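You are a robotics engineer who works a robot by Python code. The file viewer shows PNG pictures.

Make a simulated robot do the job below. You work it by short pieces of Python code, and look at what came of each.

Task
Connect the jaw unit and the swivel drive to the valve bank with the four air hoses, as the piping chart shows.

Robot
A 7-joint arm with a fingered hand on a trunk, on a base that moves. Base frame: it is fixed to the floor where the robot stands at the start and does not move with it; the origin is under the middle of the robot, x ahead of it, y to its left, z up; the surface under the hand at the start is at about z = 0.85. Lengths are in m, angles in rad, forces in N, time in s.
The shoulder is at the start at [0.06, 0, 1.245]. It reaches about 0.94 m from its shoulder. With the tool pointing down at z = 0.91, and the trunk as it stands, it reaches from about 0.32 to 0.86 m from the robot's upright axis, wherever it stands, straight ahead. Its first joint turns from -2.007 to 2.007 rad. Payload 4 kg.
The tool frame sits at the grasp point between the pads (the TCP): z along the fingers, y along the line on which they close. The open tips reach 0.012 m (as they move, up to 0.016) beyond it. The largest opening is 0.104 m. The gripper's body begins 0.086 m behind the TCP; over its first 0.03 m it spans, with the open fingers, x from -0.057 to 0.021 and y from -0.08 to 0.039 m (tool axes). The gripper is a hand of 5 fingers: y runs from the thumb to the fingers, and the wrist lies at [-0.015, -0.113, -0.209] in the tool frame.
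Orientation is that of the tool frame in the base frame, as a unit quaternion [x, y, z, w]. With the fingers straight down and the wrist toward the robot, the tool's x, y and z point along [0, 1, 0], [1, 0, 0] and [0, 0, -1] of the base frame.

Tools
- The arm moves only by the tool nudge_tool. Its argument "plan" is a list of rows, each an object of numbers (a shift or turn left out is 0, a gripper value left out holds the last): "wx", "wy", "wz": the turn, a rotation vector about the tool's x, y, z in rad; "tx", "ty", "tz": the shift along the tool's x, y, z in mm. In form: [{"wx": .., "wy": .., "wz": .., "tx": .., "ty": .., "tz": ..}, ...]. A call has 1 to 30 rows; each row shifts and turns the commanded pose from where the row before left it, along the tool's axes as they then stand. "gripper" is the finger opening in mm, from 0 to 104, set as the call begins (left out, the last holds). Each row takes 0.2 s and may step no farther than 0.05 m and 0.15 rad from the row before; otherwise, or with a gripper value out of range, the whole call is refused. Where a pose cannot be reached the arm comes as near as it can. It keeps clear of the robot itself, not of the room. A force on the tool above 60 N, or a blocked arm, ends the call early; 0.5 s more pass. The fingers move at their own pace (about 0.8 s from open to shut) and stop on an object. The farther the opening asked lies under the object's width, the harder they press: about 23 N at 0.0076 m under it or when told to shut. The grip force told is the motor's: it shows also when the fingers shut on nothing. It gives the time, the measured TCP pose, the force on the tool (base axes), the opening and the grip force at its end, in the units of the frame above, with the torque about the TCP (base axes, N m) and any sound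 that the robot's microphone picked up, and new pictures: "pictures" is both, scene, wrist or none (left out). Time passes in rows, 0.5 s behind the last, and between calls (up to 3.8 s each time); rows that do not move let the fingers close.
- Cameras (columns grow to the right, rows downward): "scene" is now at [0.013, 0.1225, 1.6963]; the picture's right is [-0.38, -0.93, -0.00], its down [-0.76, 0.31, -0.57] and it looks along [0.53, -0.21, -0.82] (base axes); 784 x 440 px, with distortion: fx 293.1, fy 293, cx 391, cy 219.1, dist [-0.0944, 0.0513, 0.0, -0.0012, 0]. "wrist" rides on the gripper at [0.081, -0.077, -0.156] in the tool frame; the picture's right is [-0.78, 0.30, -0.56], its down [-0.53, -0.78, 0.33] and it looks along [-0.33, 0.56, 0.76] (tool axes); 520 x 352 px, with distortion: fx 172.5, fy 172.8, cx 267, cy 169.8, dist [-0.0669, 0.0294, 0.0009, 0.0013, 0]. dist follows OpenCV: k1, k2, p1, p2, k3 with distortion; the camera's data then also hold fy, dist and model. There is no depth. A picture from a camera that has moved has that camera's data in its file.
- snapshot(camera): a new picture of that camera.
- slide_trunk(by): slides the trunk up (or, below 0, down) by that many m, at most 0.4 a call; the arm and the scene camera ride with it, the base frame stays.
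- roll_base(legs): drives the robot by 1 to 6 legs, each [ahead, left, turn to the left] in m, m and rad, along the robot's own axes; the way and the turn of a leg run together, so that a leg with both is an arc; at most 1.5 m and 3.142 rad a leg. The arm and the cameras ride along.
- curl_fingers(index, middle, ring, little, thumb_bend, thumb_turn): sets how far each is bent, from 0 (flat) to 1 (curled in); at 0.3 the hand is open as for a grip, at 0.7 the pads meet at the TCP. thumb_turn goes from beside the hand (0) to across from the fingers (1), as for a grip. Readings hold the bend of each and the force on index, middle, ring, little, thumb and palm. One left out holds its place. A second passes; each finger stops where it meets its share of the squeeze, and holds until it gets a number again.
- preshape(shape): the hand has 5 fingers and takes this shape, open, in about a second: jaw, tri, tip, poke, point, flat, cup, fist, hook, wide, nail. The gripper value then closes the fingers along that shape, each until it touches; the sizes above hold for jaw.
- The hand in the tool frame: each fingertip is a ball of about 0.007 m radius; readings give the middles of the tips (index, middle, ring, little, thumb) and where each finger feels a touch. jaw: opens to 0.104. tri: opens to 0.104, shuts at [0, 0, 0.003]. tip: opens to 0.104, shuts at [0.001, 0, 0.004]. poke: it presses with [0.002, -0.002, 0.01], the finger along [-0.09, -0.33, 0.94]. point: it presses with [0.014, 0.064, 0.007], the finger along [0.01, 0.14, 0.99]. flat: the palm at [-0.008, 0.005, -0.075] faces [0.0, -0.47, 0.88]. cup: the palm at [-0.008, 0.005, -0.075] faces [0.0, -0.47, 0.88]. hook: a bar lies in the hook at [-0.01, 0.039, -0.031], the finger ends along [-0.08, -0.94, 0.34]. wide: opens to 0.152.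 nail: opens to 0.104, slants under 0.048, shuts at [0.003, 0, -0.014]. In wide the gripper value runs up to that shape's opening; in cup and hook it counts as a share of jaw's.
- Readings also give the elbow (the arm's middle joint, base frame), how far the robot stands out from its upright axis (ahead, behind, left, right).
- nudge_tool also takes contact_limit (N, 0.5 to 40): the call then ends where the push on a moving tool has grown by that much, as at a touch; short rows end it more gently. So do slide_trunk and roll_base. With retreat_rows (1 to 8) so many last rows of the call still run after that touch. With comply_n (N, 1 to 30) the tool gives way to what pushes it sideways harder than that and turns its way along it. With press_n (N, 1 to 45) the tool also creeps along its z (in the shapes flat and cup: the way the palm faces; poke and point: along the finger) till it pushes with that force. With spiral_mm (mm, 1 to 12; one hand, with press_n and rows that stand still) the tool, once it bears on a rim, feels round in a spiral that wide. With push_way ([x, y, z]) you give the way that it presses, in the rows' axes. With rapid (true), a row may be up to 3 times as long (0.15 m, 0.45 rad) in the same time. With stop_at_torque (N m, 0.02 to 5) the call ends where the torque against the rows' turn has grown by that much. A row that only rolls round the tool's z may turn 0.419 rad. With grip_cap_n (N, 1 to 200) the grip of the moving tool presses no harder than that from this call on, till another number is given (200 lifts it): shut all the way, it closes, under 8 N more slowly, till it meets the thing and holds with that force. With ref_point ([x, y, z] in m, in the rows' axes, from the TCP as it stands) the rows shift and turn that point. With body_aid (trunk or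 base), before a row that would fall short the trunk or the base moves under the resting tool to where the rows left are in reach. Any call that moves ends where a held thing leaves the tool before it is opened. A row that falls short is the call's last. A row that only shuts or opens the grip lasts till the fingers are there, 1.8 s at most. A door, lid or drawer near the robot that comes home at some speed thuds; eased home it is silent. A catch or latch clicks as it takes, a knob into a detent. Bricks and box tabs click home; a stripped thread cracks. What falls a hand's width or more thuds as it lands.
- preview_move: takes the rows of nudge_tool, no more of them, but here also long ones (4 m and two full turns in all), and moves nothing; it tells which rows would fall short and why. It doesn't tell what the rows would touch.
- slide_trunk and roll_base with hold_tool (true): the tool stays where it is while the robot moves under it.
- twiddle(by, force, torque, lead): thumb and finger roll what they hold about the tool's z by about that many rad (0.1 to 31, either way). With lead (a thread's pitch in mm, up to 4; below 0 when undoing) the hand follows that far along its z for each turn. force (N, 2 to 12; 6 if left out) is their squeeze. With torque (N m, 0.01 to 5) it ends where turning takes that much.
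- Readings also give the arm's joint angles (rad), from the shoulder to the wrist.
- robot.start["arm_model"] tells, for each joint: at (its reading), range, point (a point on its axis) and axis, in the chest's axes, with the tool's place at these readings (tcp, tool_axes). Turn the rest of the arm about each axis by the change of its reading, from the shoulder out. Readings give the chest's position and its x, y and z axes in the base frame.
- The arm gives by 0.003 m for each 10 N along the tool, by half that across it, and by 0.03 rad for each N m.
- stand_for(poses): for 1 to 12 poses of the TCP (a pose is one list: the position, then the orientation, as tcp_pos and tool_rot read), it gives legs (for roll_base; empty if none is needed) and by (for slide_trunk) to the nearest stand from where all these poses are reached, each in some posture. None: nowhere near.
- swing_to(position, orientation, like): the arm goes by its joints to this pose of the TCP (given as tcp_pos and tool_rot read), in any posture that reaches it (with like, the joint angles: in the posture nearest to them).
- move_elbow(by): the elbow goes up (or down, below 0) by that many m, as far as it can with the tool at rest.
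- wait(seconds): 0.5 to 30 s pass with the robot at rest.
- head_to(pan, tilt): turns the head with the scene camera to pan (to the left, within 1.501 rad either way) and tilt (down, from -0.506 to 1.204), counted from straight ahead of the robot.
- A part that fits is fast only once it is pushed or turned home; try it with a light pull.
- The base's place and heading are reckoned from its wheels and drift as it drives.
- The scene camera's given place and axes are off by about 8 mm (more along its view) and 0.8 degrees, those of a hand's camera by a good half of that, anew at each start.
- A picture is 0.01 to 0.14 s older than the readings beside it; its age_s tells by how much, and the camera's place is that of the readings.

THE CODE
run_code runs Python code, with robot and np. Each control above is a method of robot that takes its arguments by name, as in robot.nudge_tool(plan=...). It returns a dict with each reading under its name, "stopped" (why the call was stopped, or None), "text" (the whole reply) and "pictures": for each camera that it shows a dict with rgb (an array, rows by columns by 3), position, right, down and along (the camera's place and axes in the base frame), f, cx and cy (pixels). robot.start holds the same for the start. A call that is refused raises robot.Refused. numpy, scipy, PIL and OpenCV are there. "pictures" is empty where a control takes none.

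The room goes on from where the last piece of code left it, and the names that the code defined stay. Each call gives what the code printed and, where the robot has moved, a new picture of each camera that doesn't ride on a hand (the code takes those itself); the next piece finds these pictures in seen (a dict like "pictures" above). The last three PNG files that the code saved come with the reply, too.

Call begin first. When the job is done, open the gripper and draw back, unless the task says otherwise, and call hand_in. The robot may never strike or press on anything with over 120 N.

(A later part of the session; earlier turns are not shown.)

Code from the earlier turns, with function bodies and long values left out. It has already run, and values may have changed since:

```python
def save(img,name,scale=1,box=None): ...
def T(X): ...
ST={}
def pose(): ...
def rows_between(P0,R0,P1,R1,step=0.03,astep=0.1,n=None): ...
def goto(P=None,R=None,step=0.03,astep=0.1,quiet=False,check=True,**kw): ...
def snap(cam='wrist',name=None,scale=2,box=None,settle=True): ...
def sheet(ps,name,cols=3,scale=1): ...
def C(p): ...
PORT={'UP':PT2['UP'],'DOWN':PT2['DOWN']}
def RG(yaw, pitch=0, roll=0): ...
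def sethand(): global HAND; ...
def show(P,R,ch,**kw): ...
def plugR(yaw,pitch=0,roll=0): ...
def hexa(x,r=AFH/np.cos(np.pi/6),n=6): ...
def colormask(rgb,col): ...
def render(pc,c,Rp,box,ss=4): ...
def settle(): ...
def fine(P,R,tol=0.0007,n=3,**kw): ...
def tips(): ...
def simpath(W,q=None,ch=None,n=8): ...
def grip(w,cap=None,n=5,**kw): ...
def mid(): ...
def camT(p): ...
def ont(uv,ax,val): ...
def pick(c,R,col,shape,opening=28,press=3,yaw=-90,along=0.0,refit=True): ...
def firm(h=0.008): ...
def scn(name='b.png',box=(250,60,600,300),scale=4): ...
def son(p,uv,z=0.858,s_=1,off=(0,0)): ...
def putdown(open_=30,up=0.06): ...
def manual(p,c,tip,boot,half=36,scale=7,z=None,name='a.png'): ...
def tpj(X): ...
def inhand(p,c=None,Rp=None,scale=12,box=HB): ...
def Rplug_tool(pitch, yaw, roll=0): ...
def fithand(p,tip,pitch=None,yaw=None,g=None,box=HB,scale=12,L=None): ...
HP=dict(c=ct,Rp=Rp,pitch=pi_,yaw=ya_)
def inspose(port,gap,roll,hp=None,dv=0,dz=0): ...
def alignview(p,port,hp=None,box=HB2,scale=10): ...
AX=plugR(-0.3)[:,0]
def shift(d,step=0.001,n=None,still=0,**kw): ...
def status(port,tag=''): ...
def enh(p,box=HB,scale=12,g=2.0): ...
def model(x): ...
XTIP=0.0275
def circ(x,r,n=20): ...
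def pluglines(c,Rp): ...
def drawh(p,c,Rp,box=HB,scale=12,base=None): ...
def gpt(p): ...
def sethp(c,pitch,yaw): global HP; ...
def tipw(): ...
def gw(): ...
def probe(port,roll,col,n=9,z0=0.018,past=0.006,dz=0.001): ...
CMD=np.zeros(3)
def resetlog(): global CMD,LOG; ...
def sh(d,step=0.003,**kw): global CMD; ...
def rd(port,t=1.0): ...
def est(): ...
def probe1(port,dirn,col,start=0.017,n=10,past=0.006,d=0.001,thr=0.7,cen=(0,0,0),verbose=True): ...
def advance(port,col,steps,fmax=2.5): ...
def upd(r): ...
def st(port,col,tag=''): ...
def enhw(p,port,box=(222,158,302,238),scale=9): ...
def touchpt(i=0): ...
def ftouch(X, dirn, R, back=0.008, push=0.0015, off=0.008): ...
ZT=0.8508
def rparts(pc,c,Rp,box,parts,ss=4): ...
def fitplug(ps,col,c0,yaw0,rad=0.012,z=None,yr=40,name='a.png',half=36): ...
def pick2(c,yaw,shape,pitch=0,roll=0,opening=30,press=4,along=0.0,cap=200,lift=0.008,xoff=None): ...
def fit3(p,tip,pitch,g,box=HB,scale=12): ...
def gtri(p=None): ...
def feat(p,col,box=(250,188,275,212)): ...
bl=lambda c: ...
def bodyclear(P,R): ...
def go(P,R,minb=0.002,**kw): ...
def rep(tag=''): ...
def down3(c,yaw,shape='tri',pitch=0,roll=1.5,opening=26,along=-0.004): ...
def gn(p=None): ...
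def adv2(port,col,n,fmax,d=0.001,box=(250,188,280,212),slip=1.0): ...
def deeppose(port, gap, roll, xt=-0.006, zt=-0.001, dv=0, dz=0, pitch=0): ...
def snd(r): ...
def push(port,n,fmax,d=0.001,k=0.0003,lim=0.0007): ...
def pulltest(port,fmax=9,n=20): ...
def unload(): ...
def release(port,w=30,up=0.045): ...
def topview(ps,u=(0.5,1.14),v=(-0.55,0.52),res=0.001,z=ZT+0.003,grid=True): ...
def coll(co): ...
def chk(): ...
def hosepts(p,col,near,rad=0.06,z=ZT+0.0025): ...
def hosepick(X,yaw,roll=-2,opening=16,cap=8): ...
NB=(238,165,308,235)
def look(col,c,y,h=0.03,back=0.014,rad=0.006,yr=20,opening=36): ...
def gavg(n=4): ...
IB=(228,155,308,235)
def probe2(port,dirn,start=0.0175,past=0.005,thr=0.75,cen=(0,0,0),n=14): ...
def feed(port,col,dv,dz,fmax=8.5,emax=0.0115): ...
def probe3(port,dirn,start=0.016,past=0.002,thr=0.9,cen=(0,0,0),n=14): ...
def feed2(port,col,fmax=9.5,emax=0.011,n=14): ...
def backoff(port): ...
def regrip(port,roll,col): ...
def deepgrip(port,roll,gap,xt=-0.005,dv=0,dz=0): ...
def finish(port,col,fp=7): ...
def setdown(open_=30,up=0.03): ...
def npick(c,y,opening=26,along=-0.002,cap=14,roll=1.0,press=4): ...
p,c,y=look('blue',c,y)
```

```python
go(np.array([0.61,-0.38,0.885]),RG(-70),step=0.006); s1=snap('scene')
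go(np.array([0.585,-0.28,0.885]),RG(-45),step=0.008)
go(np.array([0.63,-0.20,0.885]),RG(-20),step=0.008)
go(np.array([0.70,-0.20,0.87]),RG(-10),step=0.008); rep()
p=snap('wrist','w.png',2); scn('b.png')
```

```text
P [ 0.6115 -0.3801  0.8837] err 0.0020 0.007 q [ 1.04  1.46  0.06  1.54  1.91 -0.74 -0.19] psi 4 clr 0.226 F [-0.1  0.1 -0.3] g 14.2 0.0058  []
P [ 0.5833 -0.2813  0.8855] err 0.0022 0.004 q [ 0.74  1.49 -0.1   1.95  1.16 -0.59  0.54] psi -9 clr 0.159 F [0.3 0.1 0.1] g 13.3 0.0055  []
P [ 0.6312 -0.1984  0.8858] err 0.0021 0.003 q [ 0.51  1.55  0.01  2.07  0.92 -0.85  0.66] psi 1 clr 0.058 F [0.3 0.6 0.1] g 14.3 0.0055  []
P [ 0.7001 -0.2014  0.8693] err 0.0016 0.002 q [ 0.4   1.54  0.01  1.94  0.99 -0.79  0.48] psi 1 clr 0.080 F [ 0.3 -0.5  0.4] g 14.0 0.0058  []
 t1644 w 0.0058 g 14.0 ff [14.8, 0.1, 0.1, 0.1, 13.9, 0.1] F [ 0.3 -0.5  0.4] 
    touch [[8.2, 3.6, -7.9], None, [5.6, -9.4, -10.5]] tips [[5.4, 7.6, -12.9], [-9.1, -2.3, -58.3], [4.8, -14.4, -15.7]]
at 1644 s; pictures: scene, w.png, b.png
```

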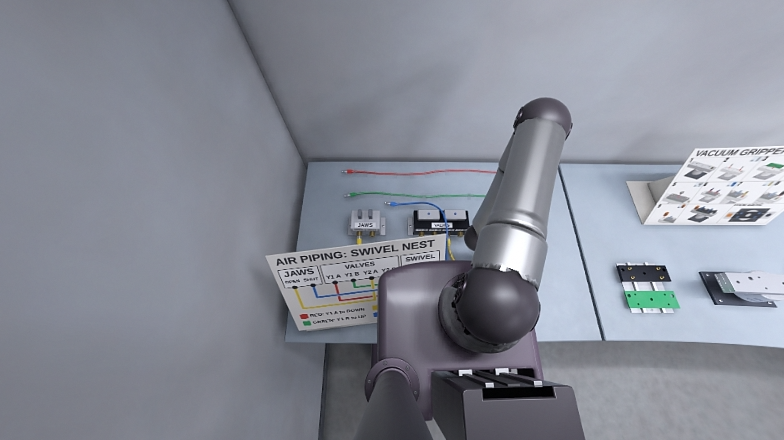

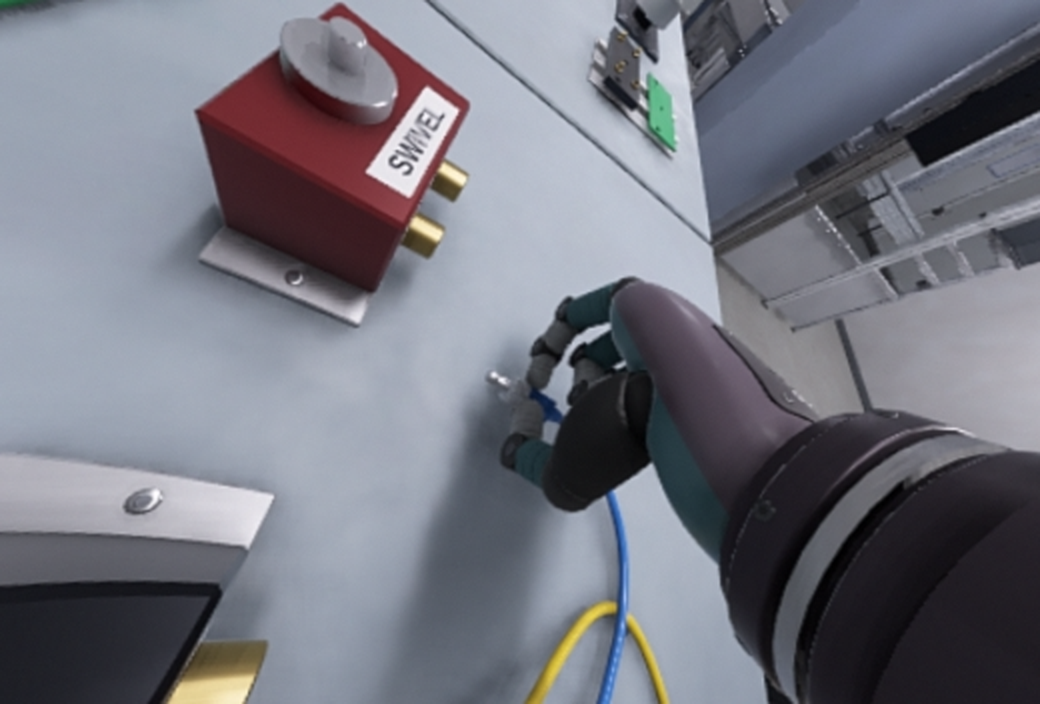

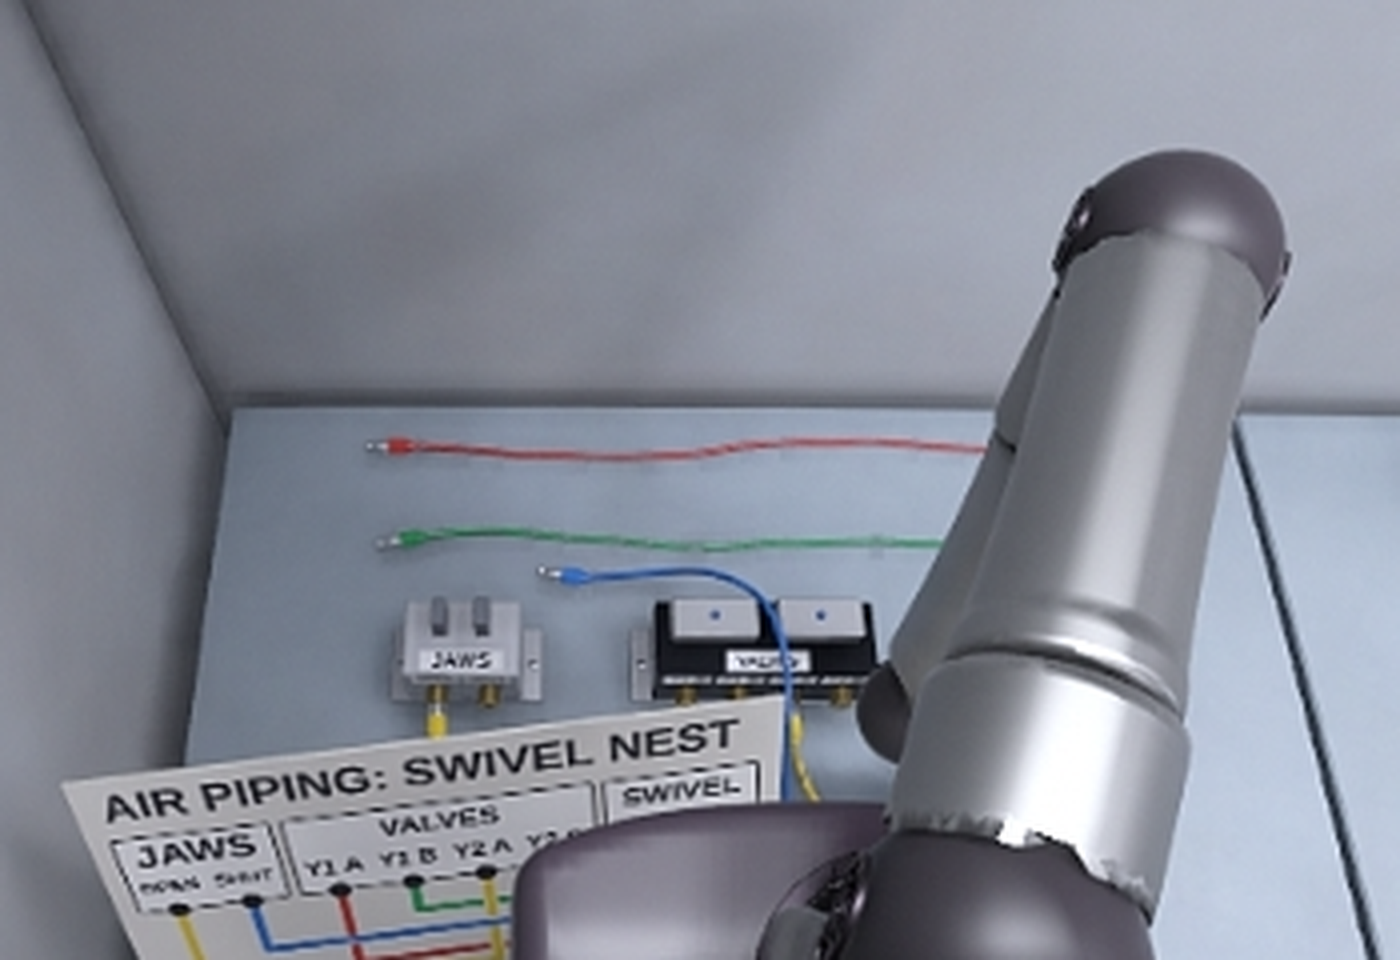

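```python
setdown(); p,c,y=look('blue',np.array([0.703,-0.2,ZT+0.007]),-10,rad=0.009); save(p['rgb'],'w.png',2)
```

```text
P [ 0.688  -0.1957  0.8738] err 0.0005 0.002 q [ 0.4   1.55  0.01  1.97  0.96 -0.81  0.52] psi 1 clr 0.069 F [-0.2 -0.1  0.2] g 0.1 0.0355  []
blue fit [ 0.7066 -0.2011  0.8578] yaw -12.5 cost -242
at 1654 s; pictures: scene, c.png, w.png
```

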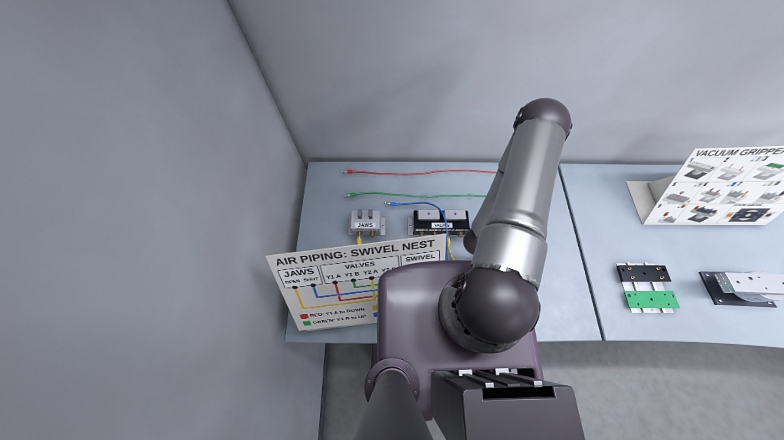

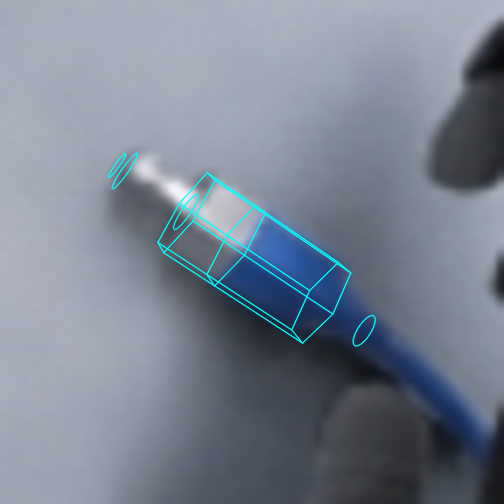

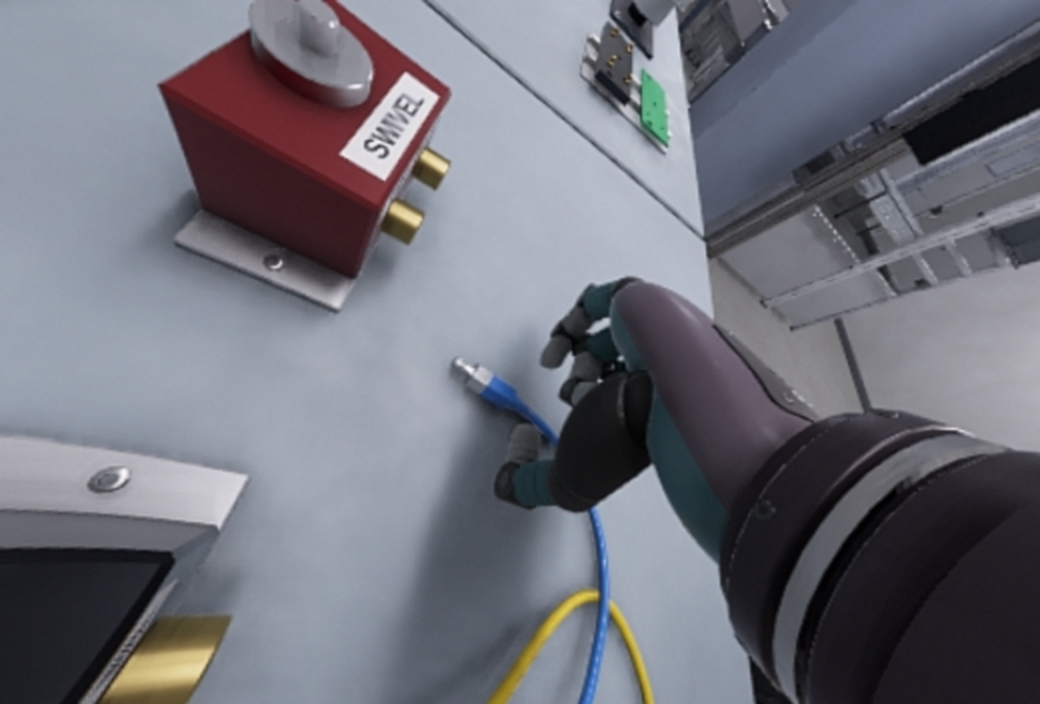

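```python
c=c+plugR(y)@[-0.0015,-0.0007,0]; y=-14
pa,pb=npick(c,y,26,-0.001,roll=0.5,press=3.5)
```

```text
P [ 0.7014 -0.2013  0.8629] err 0.0009 0.004 q [ 0.41  1.55  0.02  1.91  1.05 -0.76  0.47] psi 1 clr 0.088 F [-0.5 -0.3  0. ] g 0.0 0.0258  []
down t1664 w 0.0259 g 0.1 ff [3.8, 0.1, 0.0, 0.0, 0.0, 0.0] F [ 0.3 -0.3  2.6] 
    touch [[6.2, 15.8, -7.4], None, None] tips [[2.3, 20.5, -14.0], [-9.4, -3.9, -47.1], [2.0, -20.7, -14.9]]
shut t1666 w 0.0117 g 5.1 ff [6.3, 0.0, 0.0, 0.0, 5.6, 0.0] F [-0.   0.1  2.9] 
    touch [[4.9, 10.1, -12.8], None, [2.8, -9.1, -13.0]] tips [[4.0, 11.2, -14.5], [-9.1, -3.8, -56.3], [3.0, -14.1, -15.1]]
firm 22.7 [18.7, 0.1, 0.0, 0.0, 18.8, 0.0] [[0.0024, 0.0051, -0.0133], None, None, None, [0.0022, -0.008, -0.0139]] [0.004, 0.0093, -0.0142] [0.0024, -0.0133, -0.0153]
firm t1670 w 0.0079 g 14.9 ff [14.4, 0.0, 0.0, 0.1, 14.1, 0.0] F [ 0.2  0.1 -0.3] 
    touch [[3.0, 5.1, -14.6], None, [2.3, -7.9, -14.1]] tips [[2.5, 9.9, -14.0], [-9.3, -1.4, -58.7], [2.4, -13.3, -15.3]]
at 1670 s; pictures: scene, a.png
```

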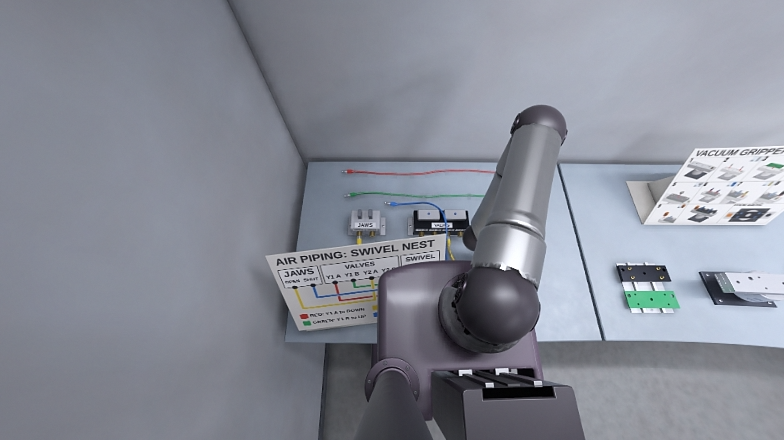

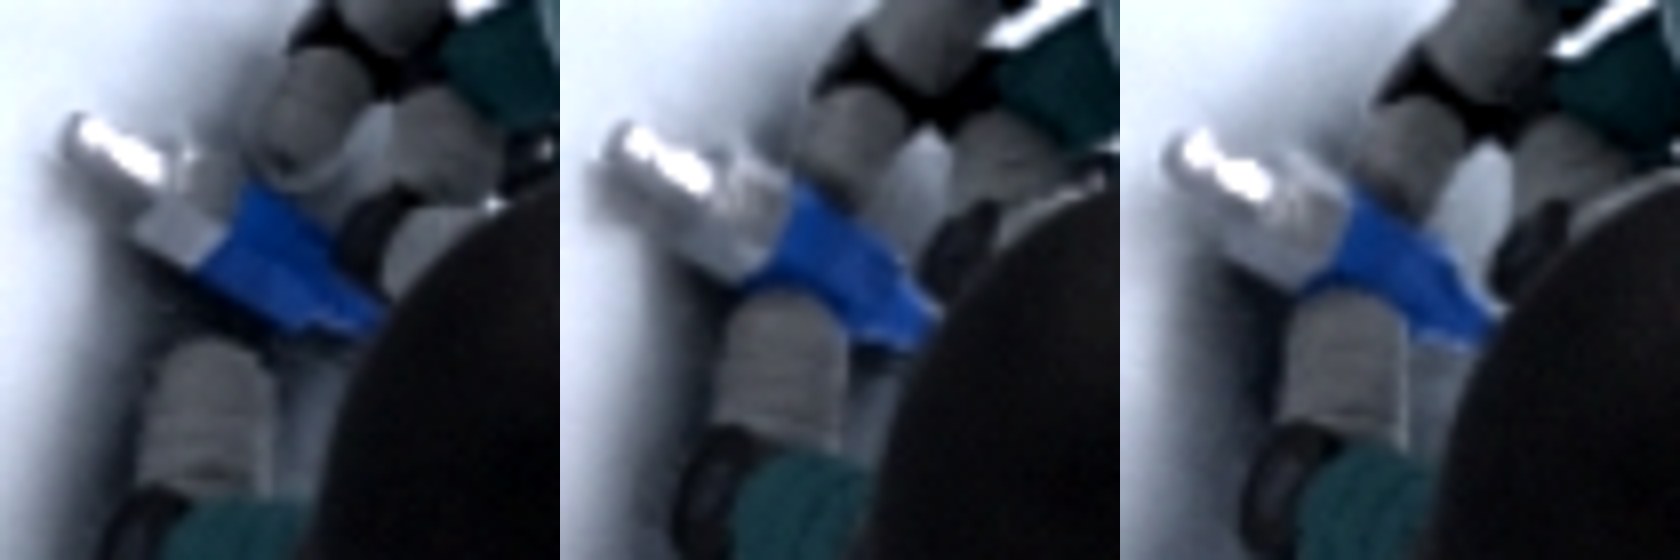

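```python
def sethand_fit(pb,tip,pitch=0,scale=8,ymix=0.6):
    g=gavg(3); cc,yy=fit3(pb,tip,pitch,g,box=NB,scale=scale); yy2=ymix*yy+(1-ymix)*-1.5
    tipx=cc+Rplug_tool(pitch,yy)[:,0]*XTIP; sethp(tipx-Rplug_tool(pitch,yy2)[:,0]*XTIP,pitch,yy2); sethand(); print(g,HP['c'],yy2)
def prepose(port,roll,via=()):
    P,R=inspose(port,0.015,roll)
    for P_,R_ in via: go(np.array(P_),R if R_ is None else R_,step=0.008,astep=0.05)
    go(P,R,step=0.006,contact_limit=3); fine(P,R)
    resetlog(); F=rd(port); p=snap('wrist','w.png',2,settle=False); rep(); print(est())
    sheet([enhw(p,port,IB,9),drawh(p,HP['c'],HP['Rp'],IB,9)],'a.png',2); return p
sethand_fit(pb,(55,148))
port='Y2B'; ROLL=28; P,R=inspose(port,0.015,ROLL)
p=prepose(port,ROLL,[(pose()[0]+[0,0,0.03],pose()[1]),(P+[-0.005,-0.04,0.005],None)])
```

```text
pitch 0.0 yaw -1.9 ahead 0.0031 tip [ 0.0337 -0.0026 -0.0143]
[ 0.0031 -0.0016 -0.0143] [ 0.0062 -0.0018 -0.0143] -1.7608649494769293
P [ 0.702  -0.198   0.8799] err 0.0019 0.003 q [ 0.4   1.51  0.02  1.96  1.06 -0.76  0.47] psi 1 clr 0.082 F [0.2 0.4 0.2] g 14.3 0.0081  []
P [ 0.7258 -0.1222  0.8766] err 0.0027 0.006 q [ 0.62  1.42  0.1   1.99  0.63 -0.42  0.4 ] psi 9 clr 0.104 F [0.2 0.1 0.2] g 14.2 0.0081  []
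P [ 0.7322 -0.08    0.8742] err 0.0010 0.002 q [ 0.53  1.45  0.15  2.01  0.7  -0.48  0.44] psi 13 clr 0.073 F [0.9 0.8 0.4] g 14.1 0.0081  []
 t1682 w 0.0081 g 13.8 ff [12.9, 0.1, 0.0, 0.0, 12.6, 0.1] F [ 0.1  0.1 -0.2] 
    touch [[3.3, 6.2, -15.6], None, [1.8, -7.8, -14.9]] tips [[3.9, 9.6, -13.3], [-9.3, -1.4, -58.7], [2.4, -13.3, -15.3]]
[-0.0164  0.0008 -0.0007]
at 1682 s; pictures: scene, w.png, a.png
```

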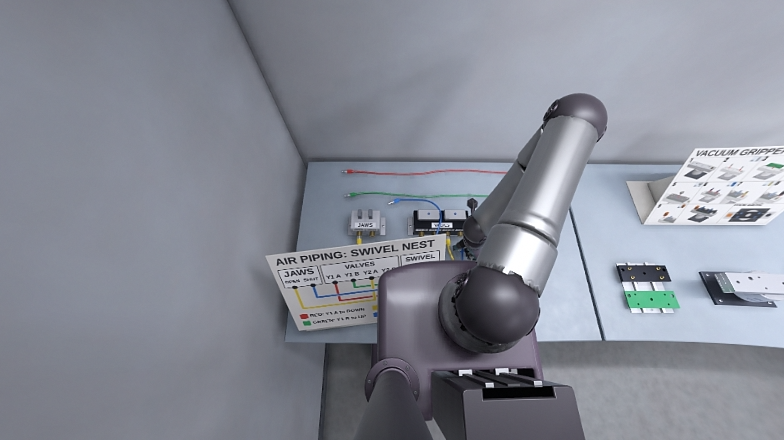

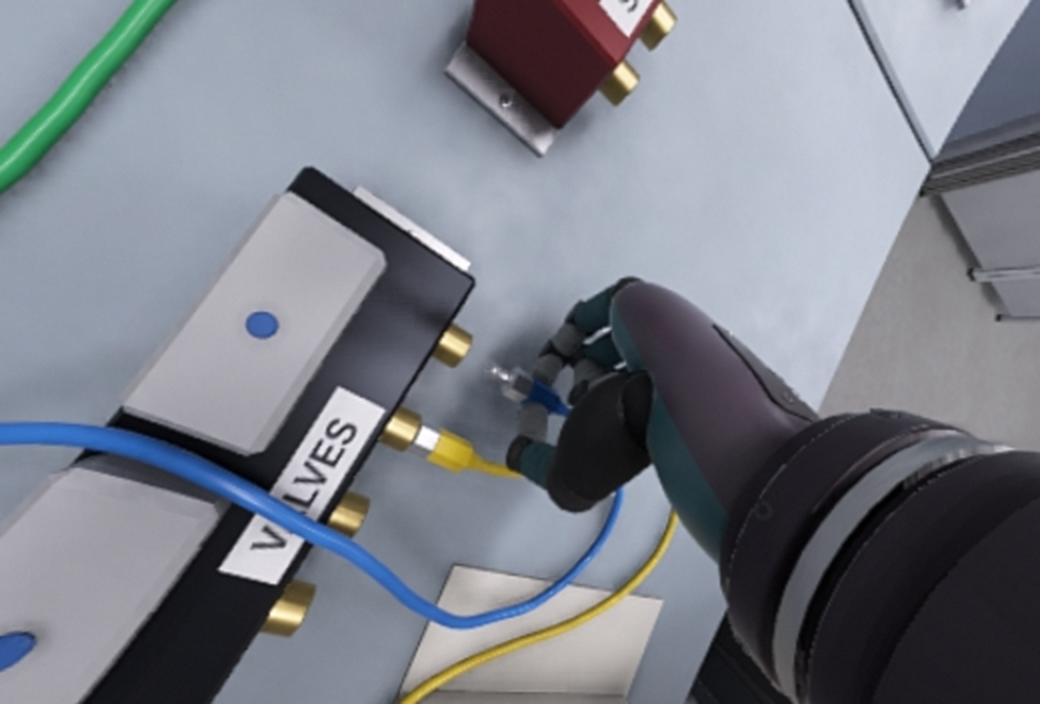

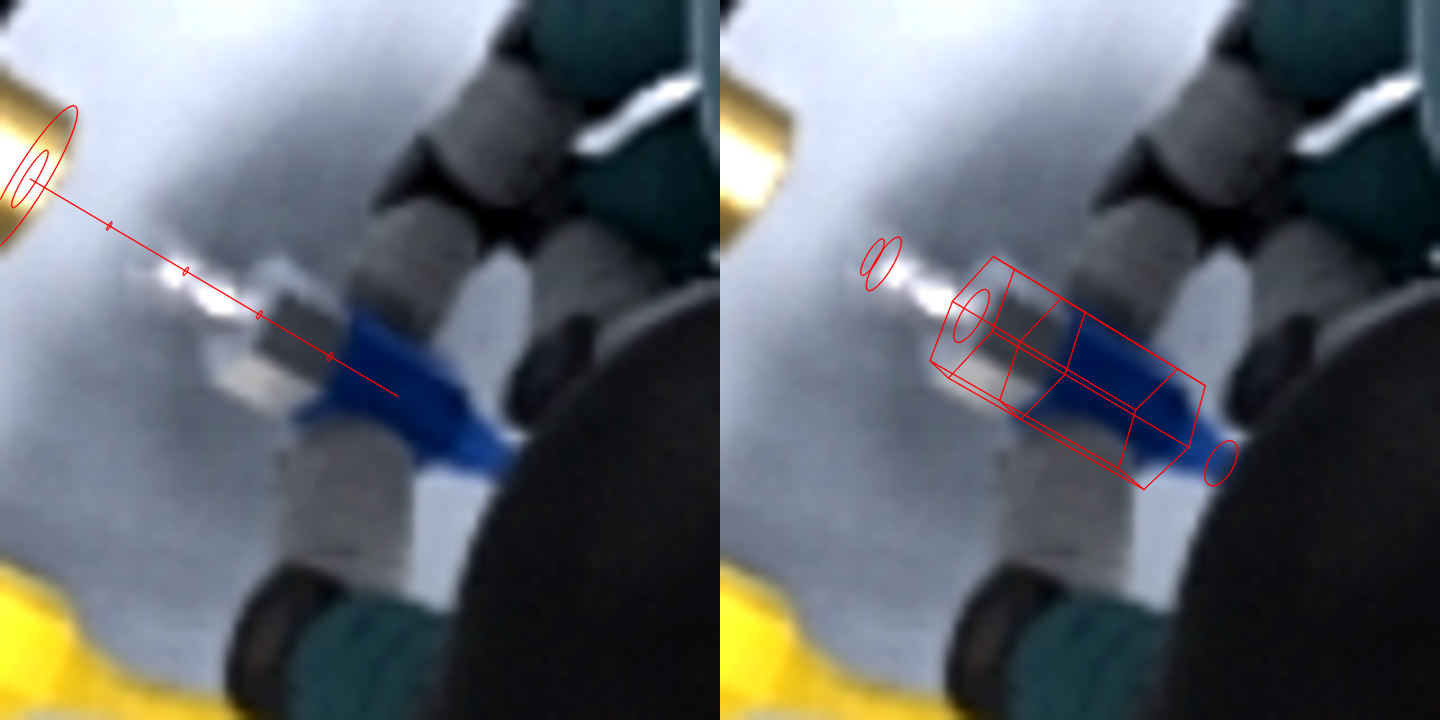

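```python
zt=probe3(port,[0,0,1],cen=(0,-0.0004,0),past=0.004,start=0.017); dz=zt-0.0129
vr=probe3(port,[0,-1,0],cen=(0,0,dz),past=0.004); print(zt,vr,'dz',dz,'dv',0.0126-vr)
def feed(port,col,dv,dz,fmax=11.0,emax=0.0135):
    e=est(); sh(np.array([-0.006,dv,dz])-e); F=rd(port,1.0); out=[snap(settle=False)]; u0=est()[0]-CMD[0]; hist=[]; ok=False
    for d in [0.002]+[0.001]*22:
        lat=np.clip(np.where(np.abs(F)>0.7,F,0)*0.0005,-0.0005,0.0005)*[0,1,1]
        r=sh(AX*d+lat,step=0.002); snd(r); F=rd(port,0.8); p=snap(settle=False); out.append(p); f=np.array(ST['r']['fingertips'])*1000; e=est(); e[0]=u0+CMD[0]; hist.append(-F[0])
        print((e*1000).round(1),'F',F.round(1),ST['r']['gripper_width'],f[[0,4],0].round(1))
        if -F[0]>3.6+max(0,e[0]*1000-1)*1.0: print('BLOCKED'); break
        if np.linalg.norm(F[1:])>3 or ST['r']['gripper_width']<0.004 or abs(f[0,0]-f[4,0])>6: print('ODD'); break
        if -F[0]>fmax or e[0]>emax: ok=True; break
    sheet([enh(q_,IB,6) for q_ in (out[0],out[len(out)//2],out[-1])],'a.png',3); return ok
ok=feed(port,'blue',0.5*(0.0126-vr)+0.5*-0.0004,dz)
```

```text
17.2:-0.09 16.2:0.10 15.2:-0.23 14.2:0.17 13.2:0.16 12.2:-0.14 11.2:0.35 10.2:0.93
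   15.8:0.25 14.8:0.12 13.8:0.28 12.8:0.33 11.8:0.81 10.8:1.68
0.012351270772538406 0.012535548001243443 dz -0.0005487292274615942 dv 6.445199875655672e-05
[-4.  -0.2 -0.5] F [-0.4 -0.1  0.2] 0.008 [4.3 2.1]
[-3.  -0.1 -0.5] F [ 0.1 -0.1 -0.2] 0.008 [4.3 2.1]
[-2.  -0.1 -0.5] F [ 0.2  0.  -0.3] 0.008 [4.3 2.1]
[-1.  -0.1 -0.5] F [-0.3 -0.4 -0.1] 0.008 [4.3 2.1]
[ 0.  -0.1 -0.6] F [-0.6 -0.3 -0.5] 0.008 [4.3 2.1]
[ 1.  -0.1 -0.6] F [-1.6 -0.2 -0. ] 0.008 [4.3 2.1]
[ 2.  -0.1 -0.6] F [-2.5 -0.5 -0.3] 0.008 [4.3 2.1]
[ 3.  -0.1 -0.6] F [-3.7 -0.7 -0.8] 0.008 [4.3 2.1]
[ 4.  -0.1 -1. ] F [-4.2 -0.8 -0.6] 0.008 [4.3 2.1]
[ 5.  -0.5 -1. ] F [-5.3 -1.1 -0.4] 0.008 [4.3 0.4]
[ 6. -1. -1.] F [-5.7 -0.7 -0.8] 0.008 [4.3 0.4]
[ 7.  -1.  -1.3] F [-4.6 -0.2 -0.4] 0.008 [4.3 2.4]
[ 8.  -1.  -1.3] F [-5.8  0.2  0.1] 0.008 [4.3 2.4]
[ 9.  -1.  -1.3] F [-6.2  0.5  0. ] 0.008 [4.3 2.4]
[10.  -1.  -1.3] F [-7.4  0.7 -0.3] 0.008 [4.3 2.4]
[11.  -0.7 -1.3] F [-9.2 -0.1 -0.1] 0.008 [4.3 2.4]
[12.  -0.6 -1.3] F [-10.7  -0.5  -0.1] 0.008 [4.3 2.4]
[13.  -0.7 -1.3] F [-10.7   0.1   0.7] 0.008 [4.3 2.4]
[14.  -0.7 -1.3] F [-12.8  -0.8  -0.4] 0.008 [4.3 2.4]
at 1763 s; pictures: scene, a.png
```

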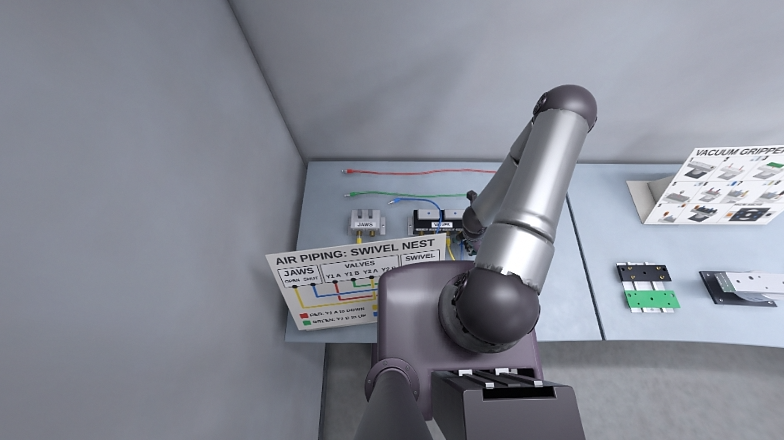

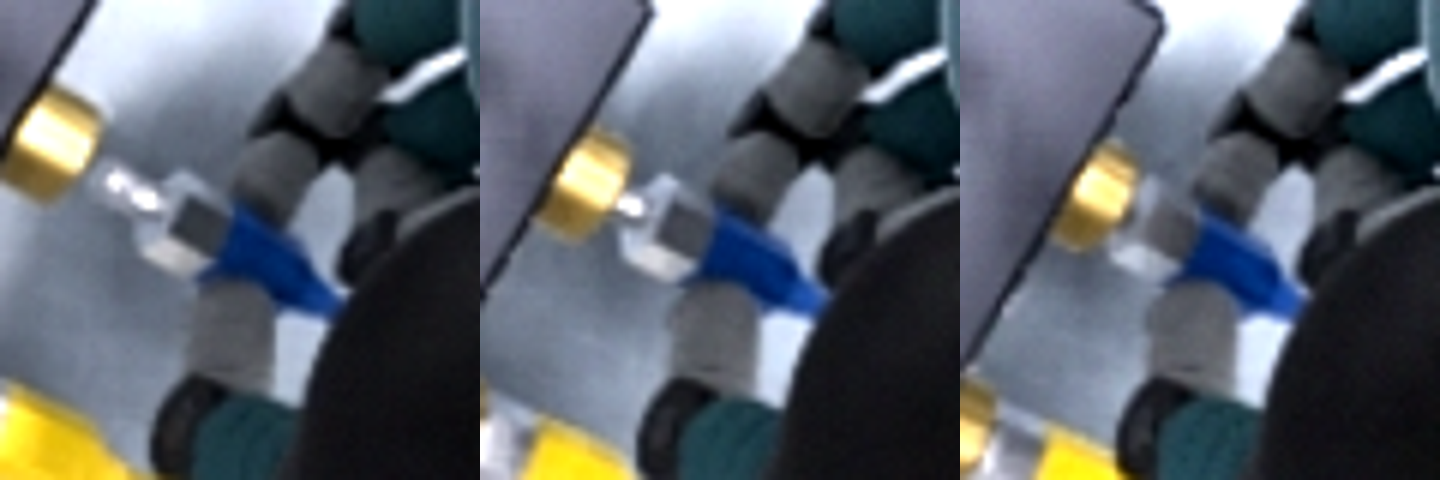

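```python
backoff(port); pa=regrip(port,ROLL,'blue')
```

```text
unloaded [-0.1  0.3  1.1]
P [ 0.7503 -0.1032  0.9159] err 0.0008 0.000 q [ 0.51  1.28  0.1   2.05  0.8  -0.35  0.36] psi 7 clr 0.093 F [ 0.4 -0.  -0.1] g 0.1 0.029  []
P [ 0.756  -0.1035  0.9148] err 0.0021 0.004 q [ 0.52  1.29  0.11  2.04  0.75 -0.35  0.35] psi 8 clr 0.096 F [-0.4  0.1  0. ] g 0.0 0.0283  []
at 1775 s; pictures: scene, w.png, a.png
```

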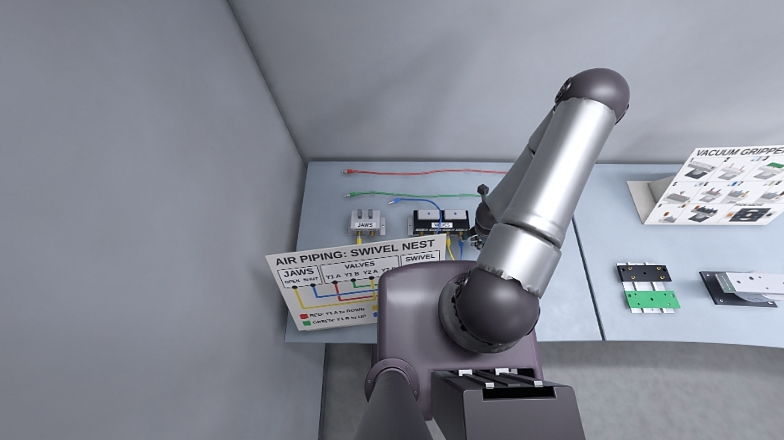

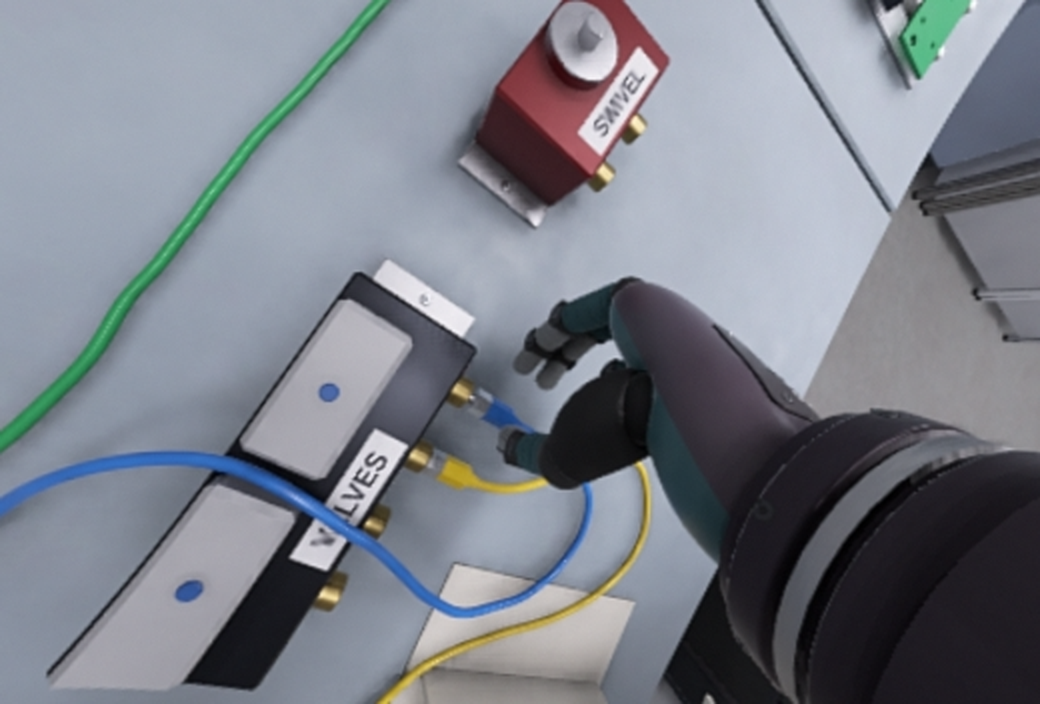

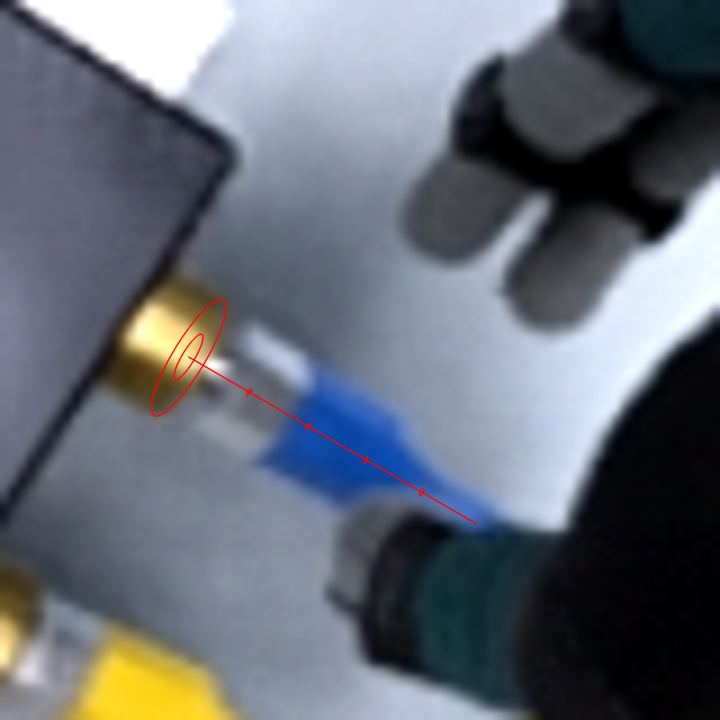

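```python
def push(port,n,fmax,d=0.001,k=0.0003,lim=0.0007):
    out=[]; F=T(ST['r']['mean force']); x0=np.array(ST['r']['fingertips'])[[0,1,4],0]
    for i in range(n):
        lat=np.clip(np.where(np.abs(F)>0.8,F,0)*k,-lim,lim)*[0,1,1]; d_=d*2 if F[0]>-9 else d
        r=shift(AX*d_+lat,n=1,still=3); ex=snd(r); F=T(r['mean force']); P,R=pose(); p=snap(settle=False); out.append(p); f=np.array(r['fingertips'])*1000
        print(((P-PORT[port])*1000).round(1),'F',F.round(1),r['gripper_width'],r['finger forces'][:2],r['finger forces'][4],'x',f[[0,1,4],0].round(1),ex or '',r['stopped'] or '')
        if ex or r['stopped'] or np.linalg.norm(F)>fmax or r['gripper_width']<0.001 or (P-PORT[port])[0]+f[0,0]/1000>-0.0095 or f[4,0]<-6: break
    sheet([enh(p,(222,158,302,238),6) for p in (out[0],out[len(out)//2],out[-1])],'a.png',3); return bool(ex)
deepgrip(port,ROLL,0.006,-0.007,dz=-0.001); unload()
ok=push(port,22,27)
```

```text
P [ 0.7541 -0.0876  0.8851] err 0.0011 0.006 q [ 0.52  1.4   0.14  1.99  0.74 -0.41  0.38] psi 12 clr 0.087 F [-0.3  0.5  0.2] g 0.0 0.0283  []
soft t1782 w 0.0071 g 7.6 ff [4.6, 3.0, 0.0, 0.0, 8.1, 0.0] F [-0.1  0.1  0.2] 
    touch [[9.3, 5.7, 4.9], [-6.2, 6.8, 3.4], [-0.1, -7.8, 3.7]] tips [[8.8, 10.9, 3.6], [-8.2, 10.1, 4.3], [-0.2, -13.6, 3.5]]
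firm t1784 w 0.0063 g 22.2 ff [10.8, 21.2, 0.0, 0.0, 22.8, 0.0] F [-3.  -0.3 -0. ] 
    touch [[10.2, 5.5, 2.8], [-2.6, 7.1, 3.5], [2.4, -7.0, 4.0]] tips [[9.6, 11.1, 4.2], [-6.1, 9.2, 2.3], [1.6, -11.5, 2.4]]
unloaded [-0.2 -0.2  0.5]
[-29.9  -0.4  -2.7] F [-1.7 -0.1 -0. ] 0.0061 [10.4, 18.1] 23.1 x [ 9.6 -5.8  1.6]  
[-29.6  -0.5  -2.7] F [-6.1 -0.4 -0.1] 0.006 [10.2, 19.7] 23.0 x [ 9.6 -5.8  1.6]  
[-29.4  -0.6  -2.7] F [-8.  -0.5  0. ] 0.006 [10.4, 20.6] 23.1 x [ 9.5 -5.8  1.6]  
[-29.2  -1.7  -2. ] F [-11.9  -0.8   0.2] 0.006 [10.4, 22.6] 23.8 x [ 9.5 -5.8  1.6]  
[-28.9  -1.8  -2.1] F [-13.8  -0.3  -0. ] 0.006 [10.3, 23.7] 23.8 x [ 9.5 -5.7  1.2]  
[-28.6  -2.   -2.2] F [-15.2  -1.5  -0.3] 0.006 [10.4, 24.5] 23.9 x [ 9.5 -5.7  1.2]  
[-29.   -1.7  -1.6] F [-15.6  -0.9   0.1] 0.006 [10.3, 24.5] 24.1 x [ 9.5 -5.7  1.2]  
[-28.6  -1.8  -1.7] F [-16.7  -1.6   0. ] 0.0061 [10.5, 23.9] 24.1 x [ 9.5 -5.7  1.2]  
[-28.4  -1.8  -1.8] F [-17.3  -1.5   0. ] 0.0061 [10.5, 23.5] 24.2 x [ 9.5 -5.7  1.2]  
[-26.6  -2.   -1.3] F [-19.   -1.   -0.3] 0.0061 [10.5, 21.9] 24.4 x [10.  -5.7 -0.4]  
[-23.7  -3.1  -1.6] F [-18.6  -1.1  -0.3] 0.006 [10.9, 14.0] 24.7 x [ 9.  -5.6 -2.1]  
[-23.4  -3.3  -2.6] F [-17.4  -0.3   0.2] 0.0059 [10.7, 13.7] 24.7 x [ 9.  -5.5 -2.4]  
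[-24.5  -3.2  -2. ] F [-17.8  -0.5   0.5] 0.0059 [10.6, 13.6] 24.7 x [ 9.  -5.5 -2.6]  
[-24.1  -3.3  -1.7] F [-18.7  -0.5  -0.3] 0.0058 [10.8, 14.0] 23.9 x [ 9.  -4.4 -4.4]  
[-22.   -2.2  -2. ] F [-19.   -0.6  -0.1] 0.0058 [10.5, 13.7] 24.5 x [ 9.  -4.4 -4.4]  
[-21.9  -2.8  -2.2] F [-19.7  -1.7  -0.1] 0.0058 [10.8, 13.9] 24.3 x [ 9.  -4.4 -5.1]  
[-20.1  -3.6  -2.7] F [-20.6  -0.9  -0.2] 0.0058 [10.5, 13.2] 24.5 x [ 9.  -4.5 -6.8]
at 1802 s; pictures: scene, b.png, a.png
```

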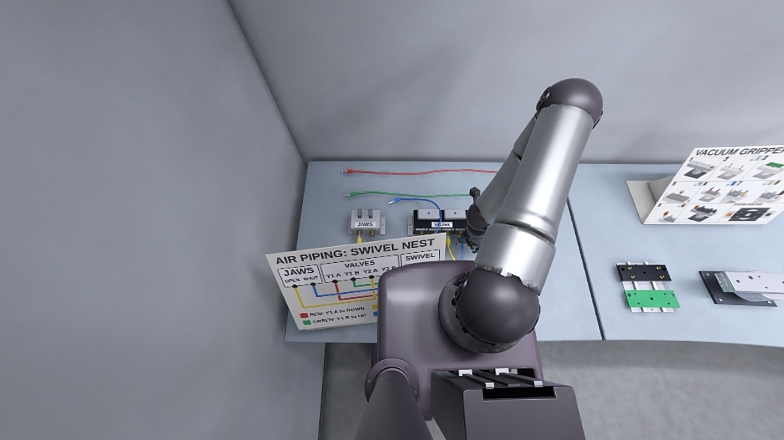

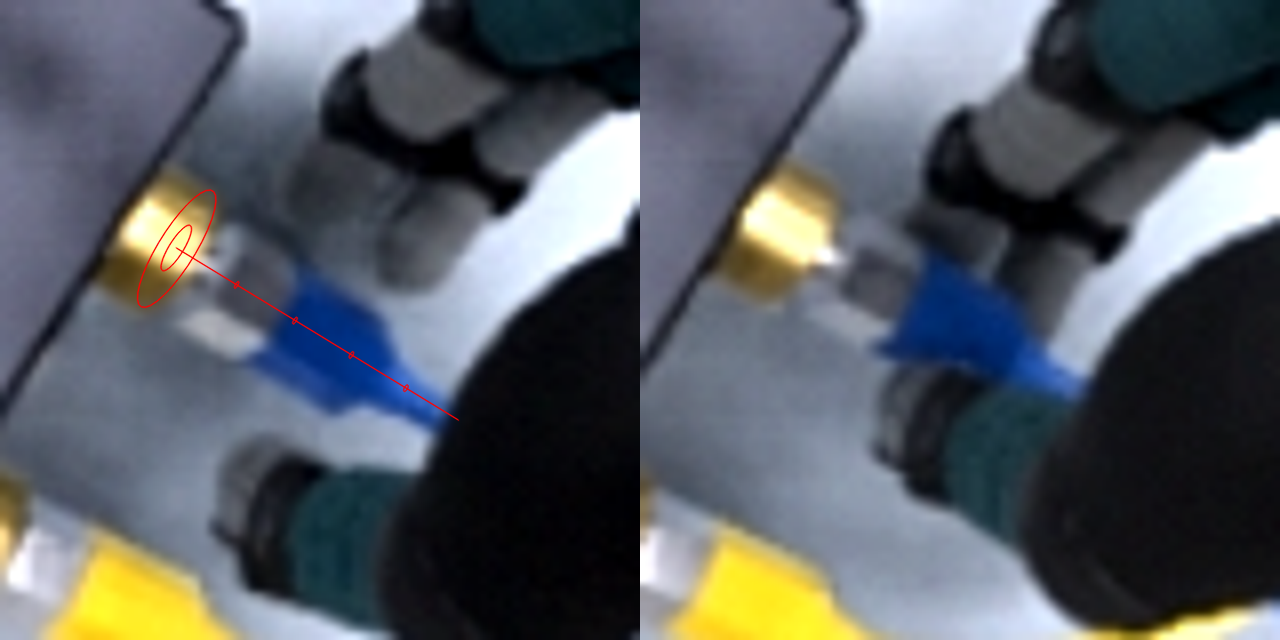

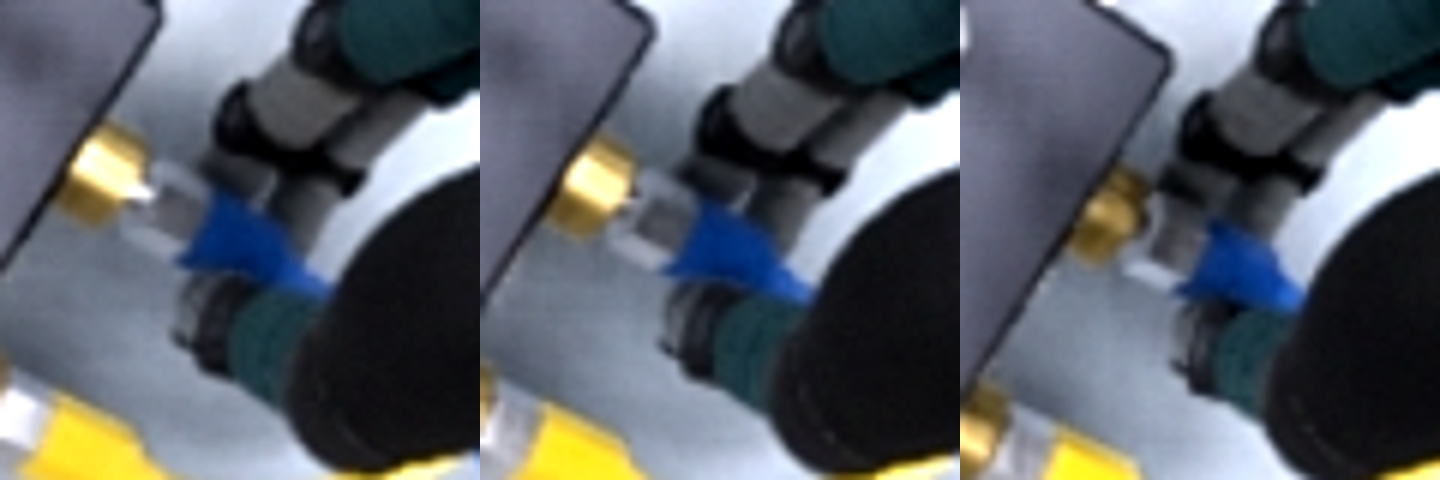

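```python
def relax():
    for k in range(10):
        F=T(ST['r']['mean force'])
        if F[0]>-1.2: break
        r=shift(AX*np.clip(F[0]*0.00045,-0.003,-0.0006),step=0.0015,still=3); snd(r)
    grip(30); sethand()
relax()
deepgrip(port,ROLL,0.006,-0.0115,dz=-0.001)
```

```text
P [ 0.7506 -0.0861  0.8837] err 0.0016 0.001 q [ 0.52  1.4   0.14  2.    0.73 -0.43  0.39] psi 12 clr 0.084 F [ 0.5  0.1 -0.2] g 0.0 0.0304  []
soft t1817 w 0.0066 g 8.3 ff [4.2, 2.7, 0.1, 0.0, 7.0, 0.1] F [-0.2 -0.1 -0.1] 
    touch [[8.8, 5.9, 2.4], [-7.9, 2.7, 0.4], [0.0, -8.0, 0.7]] tips [[8.8, 12.0, 4.4], [-8.5, 6.7, 3.1], [0.4, -12.8, 2.6]]
firm t1818 w 0.0052 g 22.9 ff [10.8, 4.9, 0.0, 0.0, 20.5, 0.0] F [-0.6  1.6  0.2] 
    touch [[9.6, 8.1, 1.4], [-9.8, 2.7, -1.6], [-0.1, -5.6, -1.6]] tips [[8.8, 12.0, 4.4], [-12.2, 4.3, 3.1], [0.2, -11.0, 2.2]]
at 1818 s; pictures: scene, b.png
```

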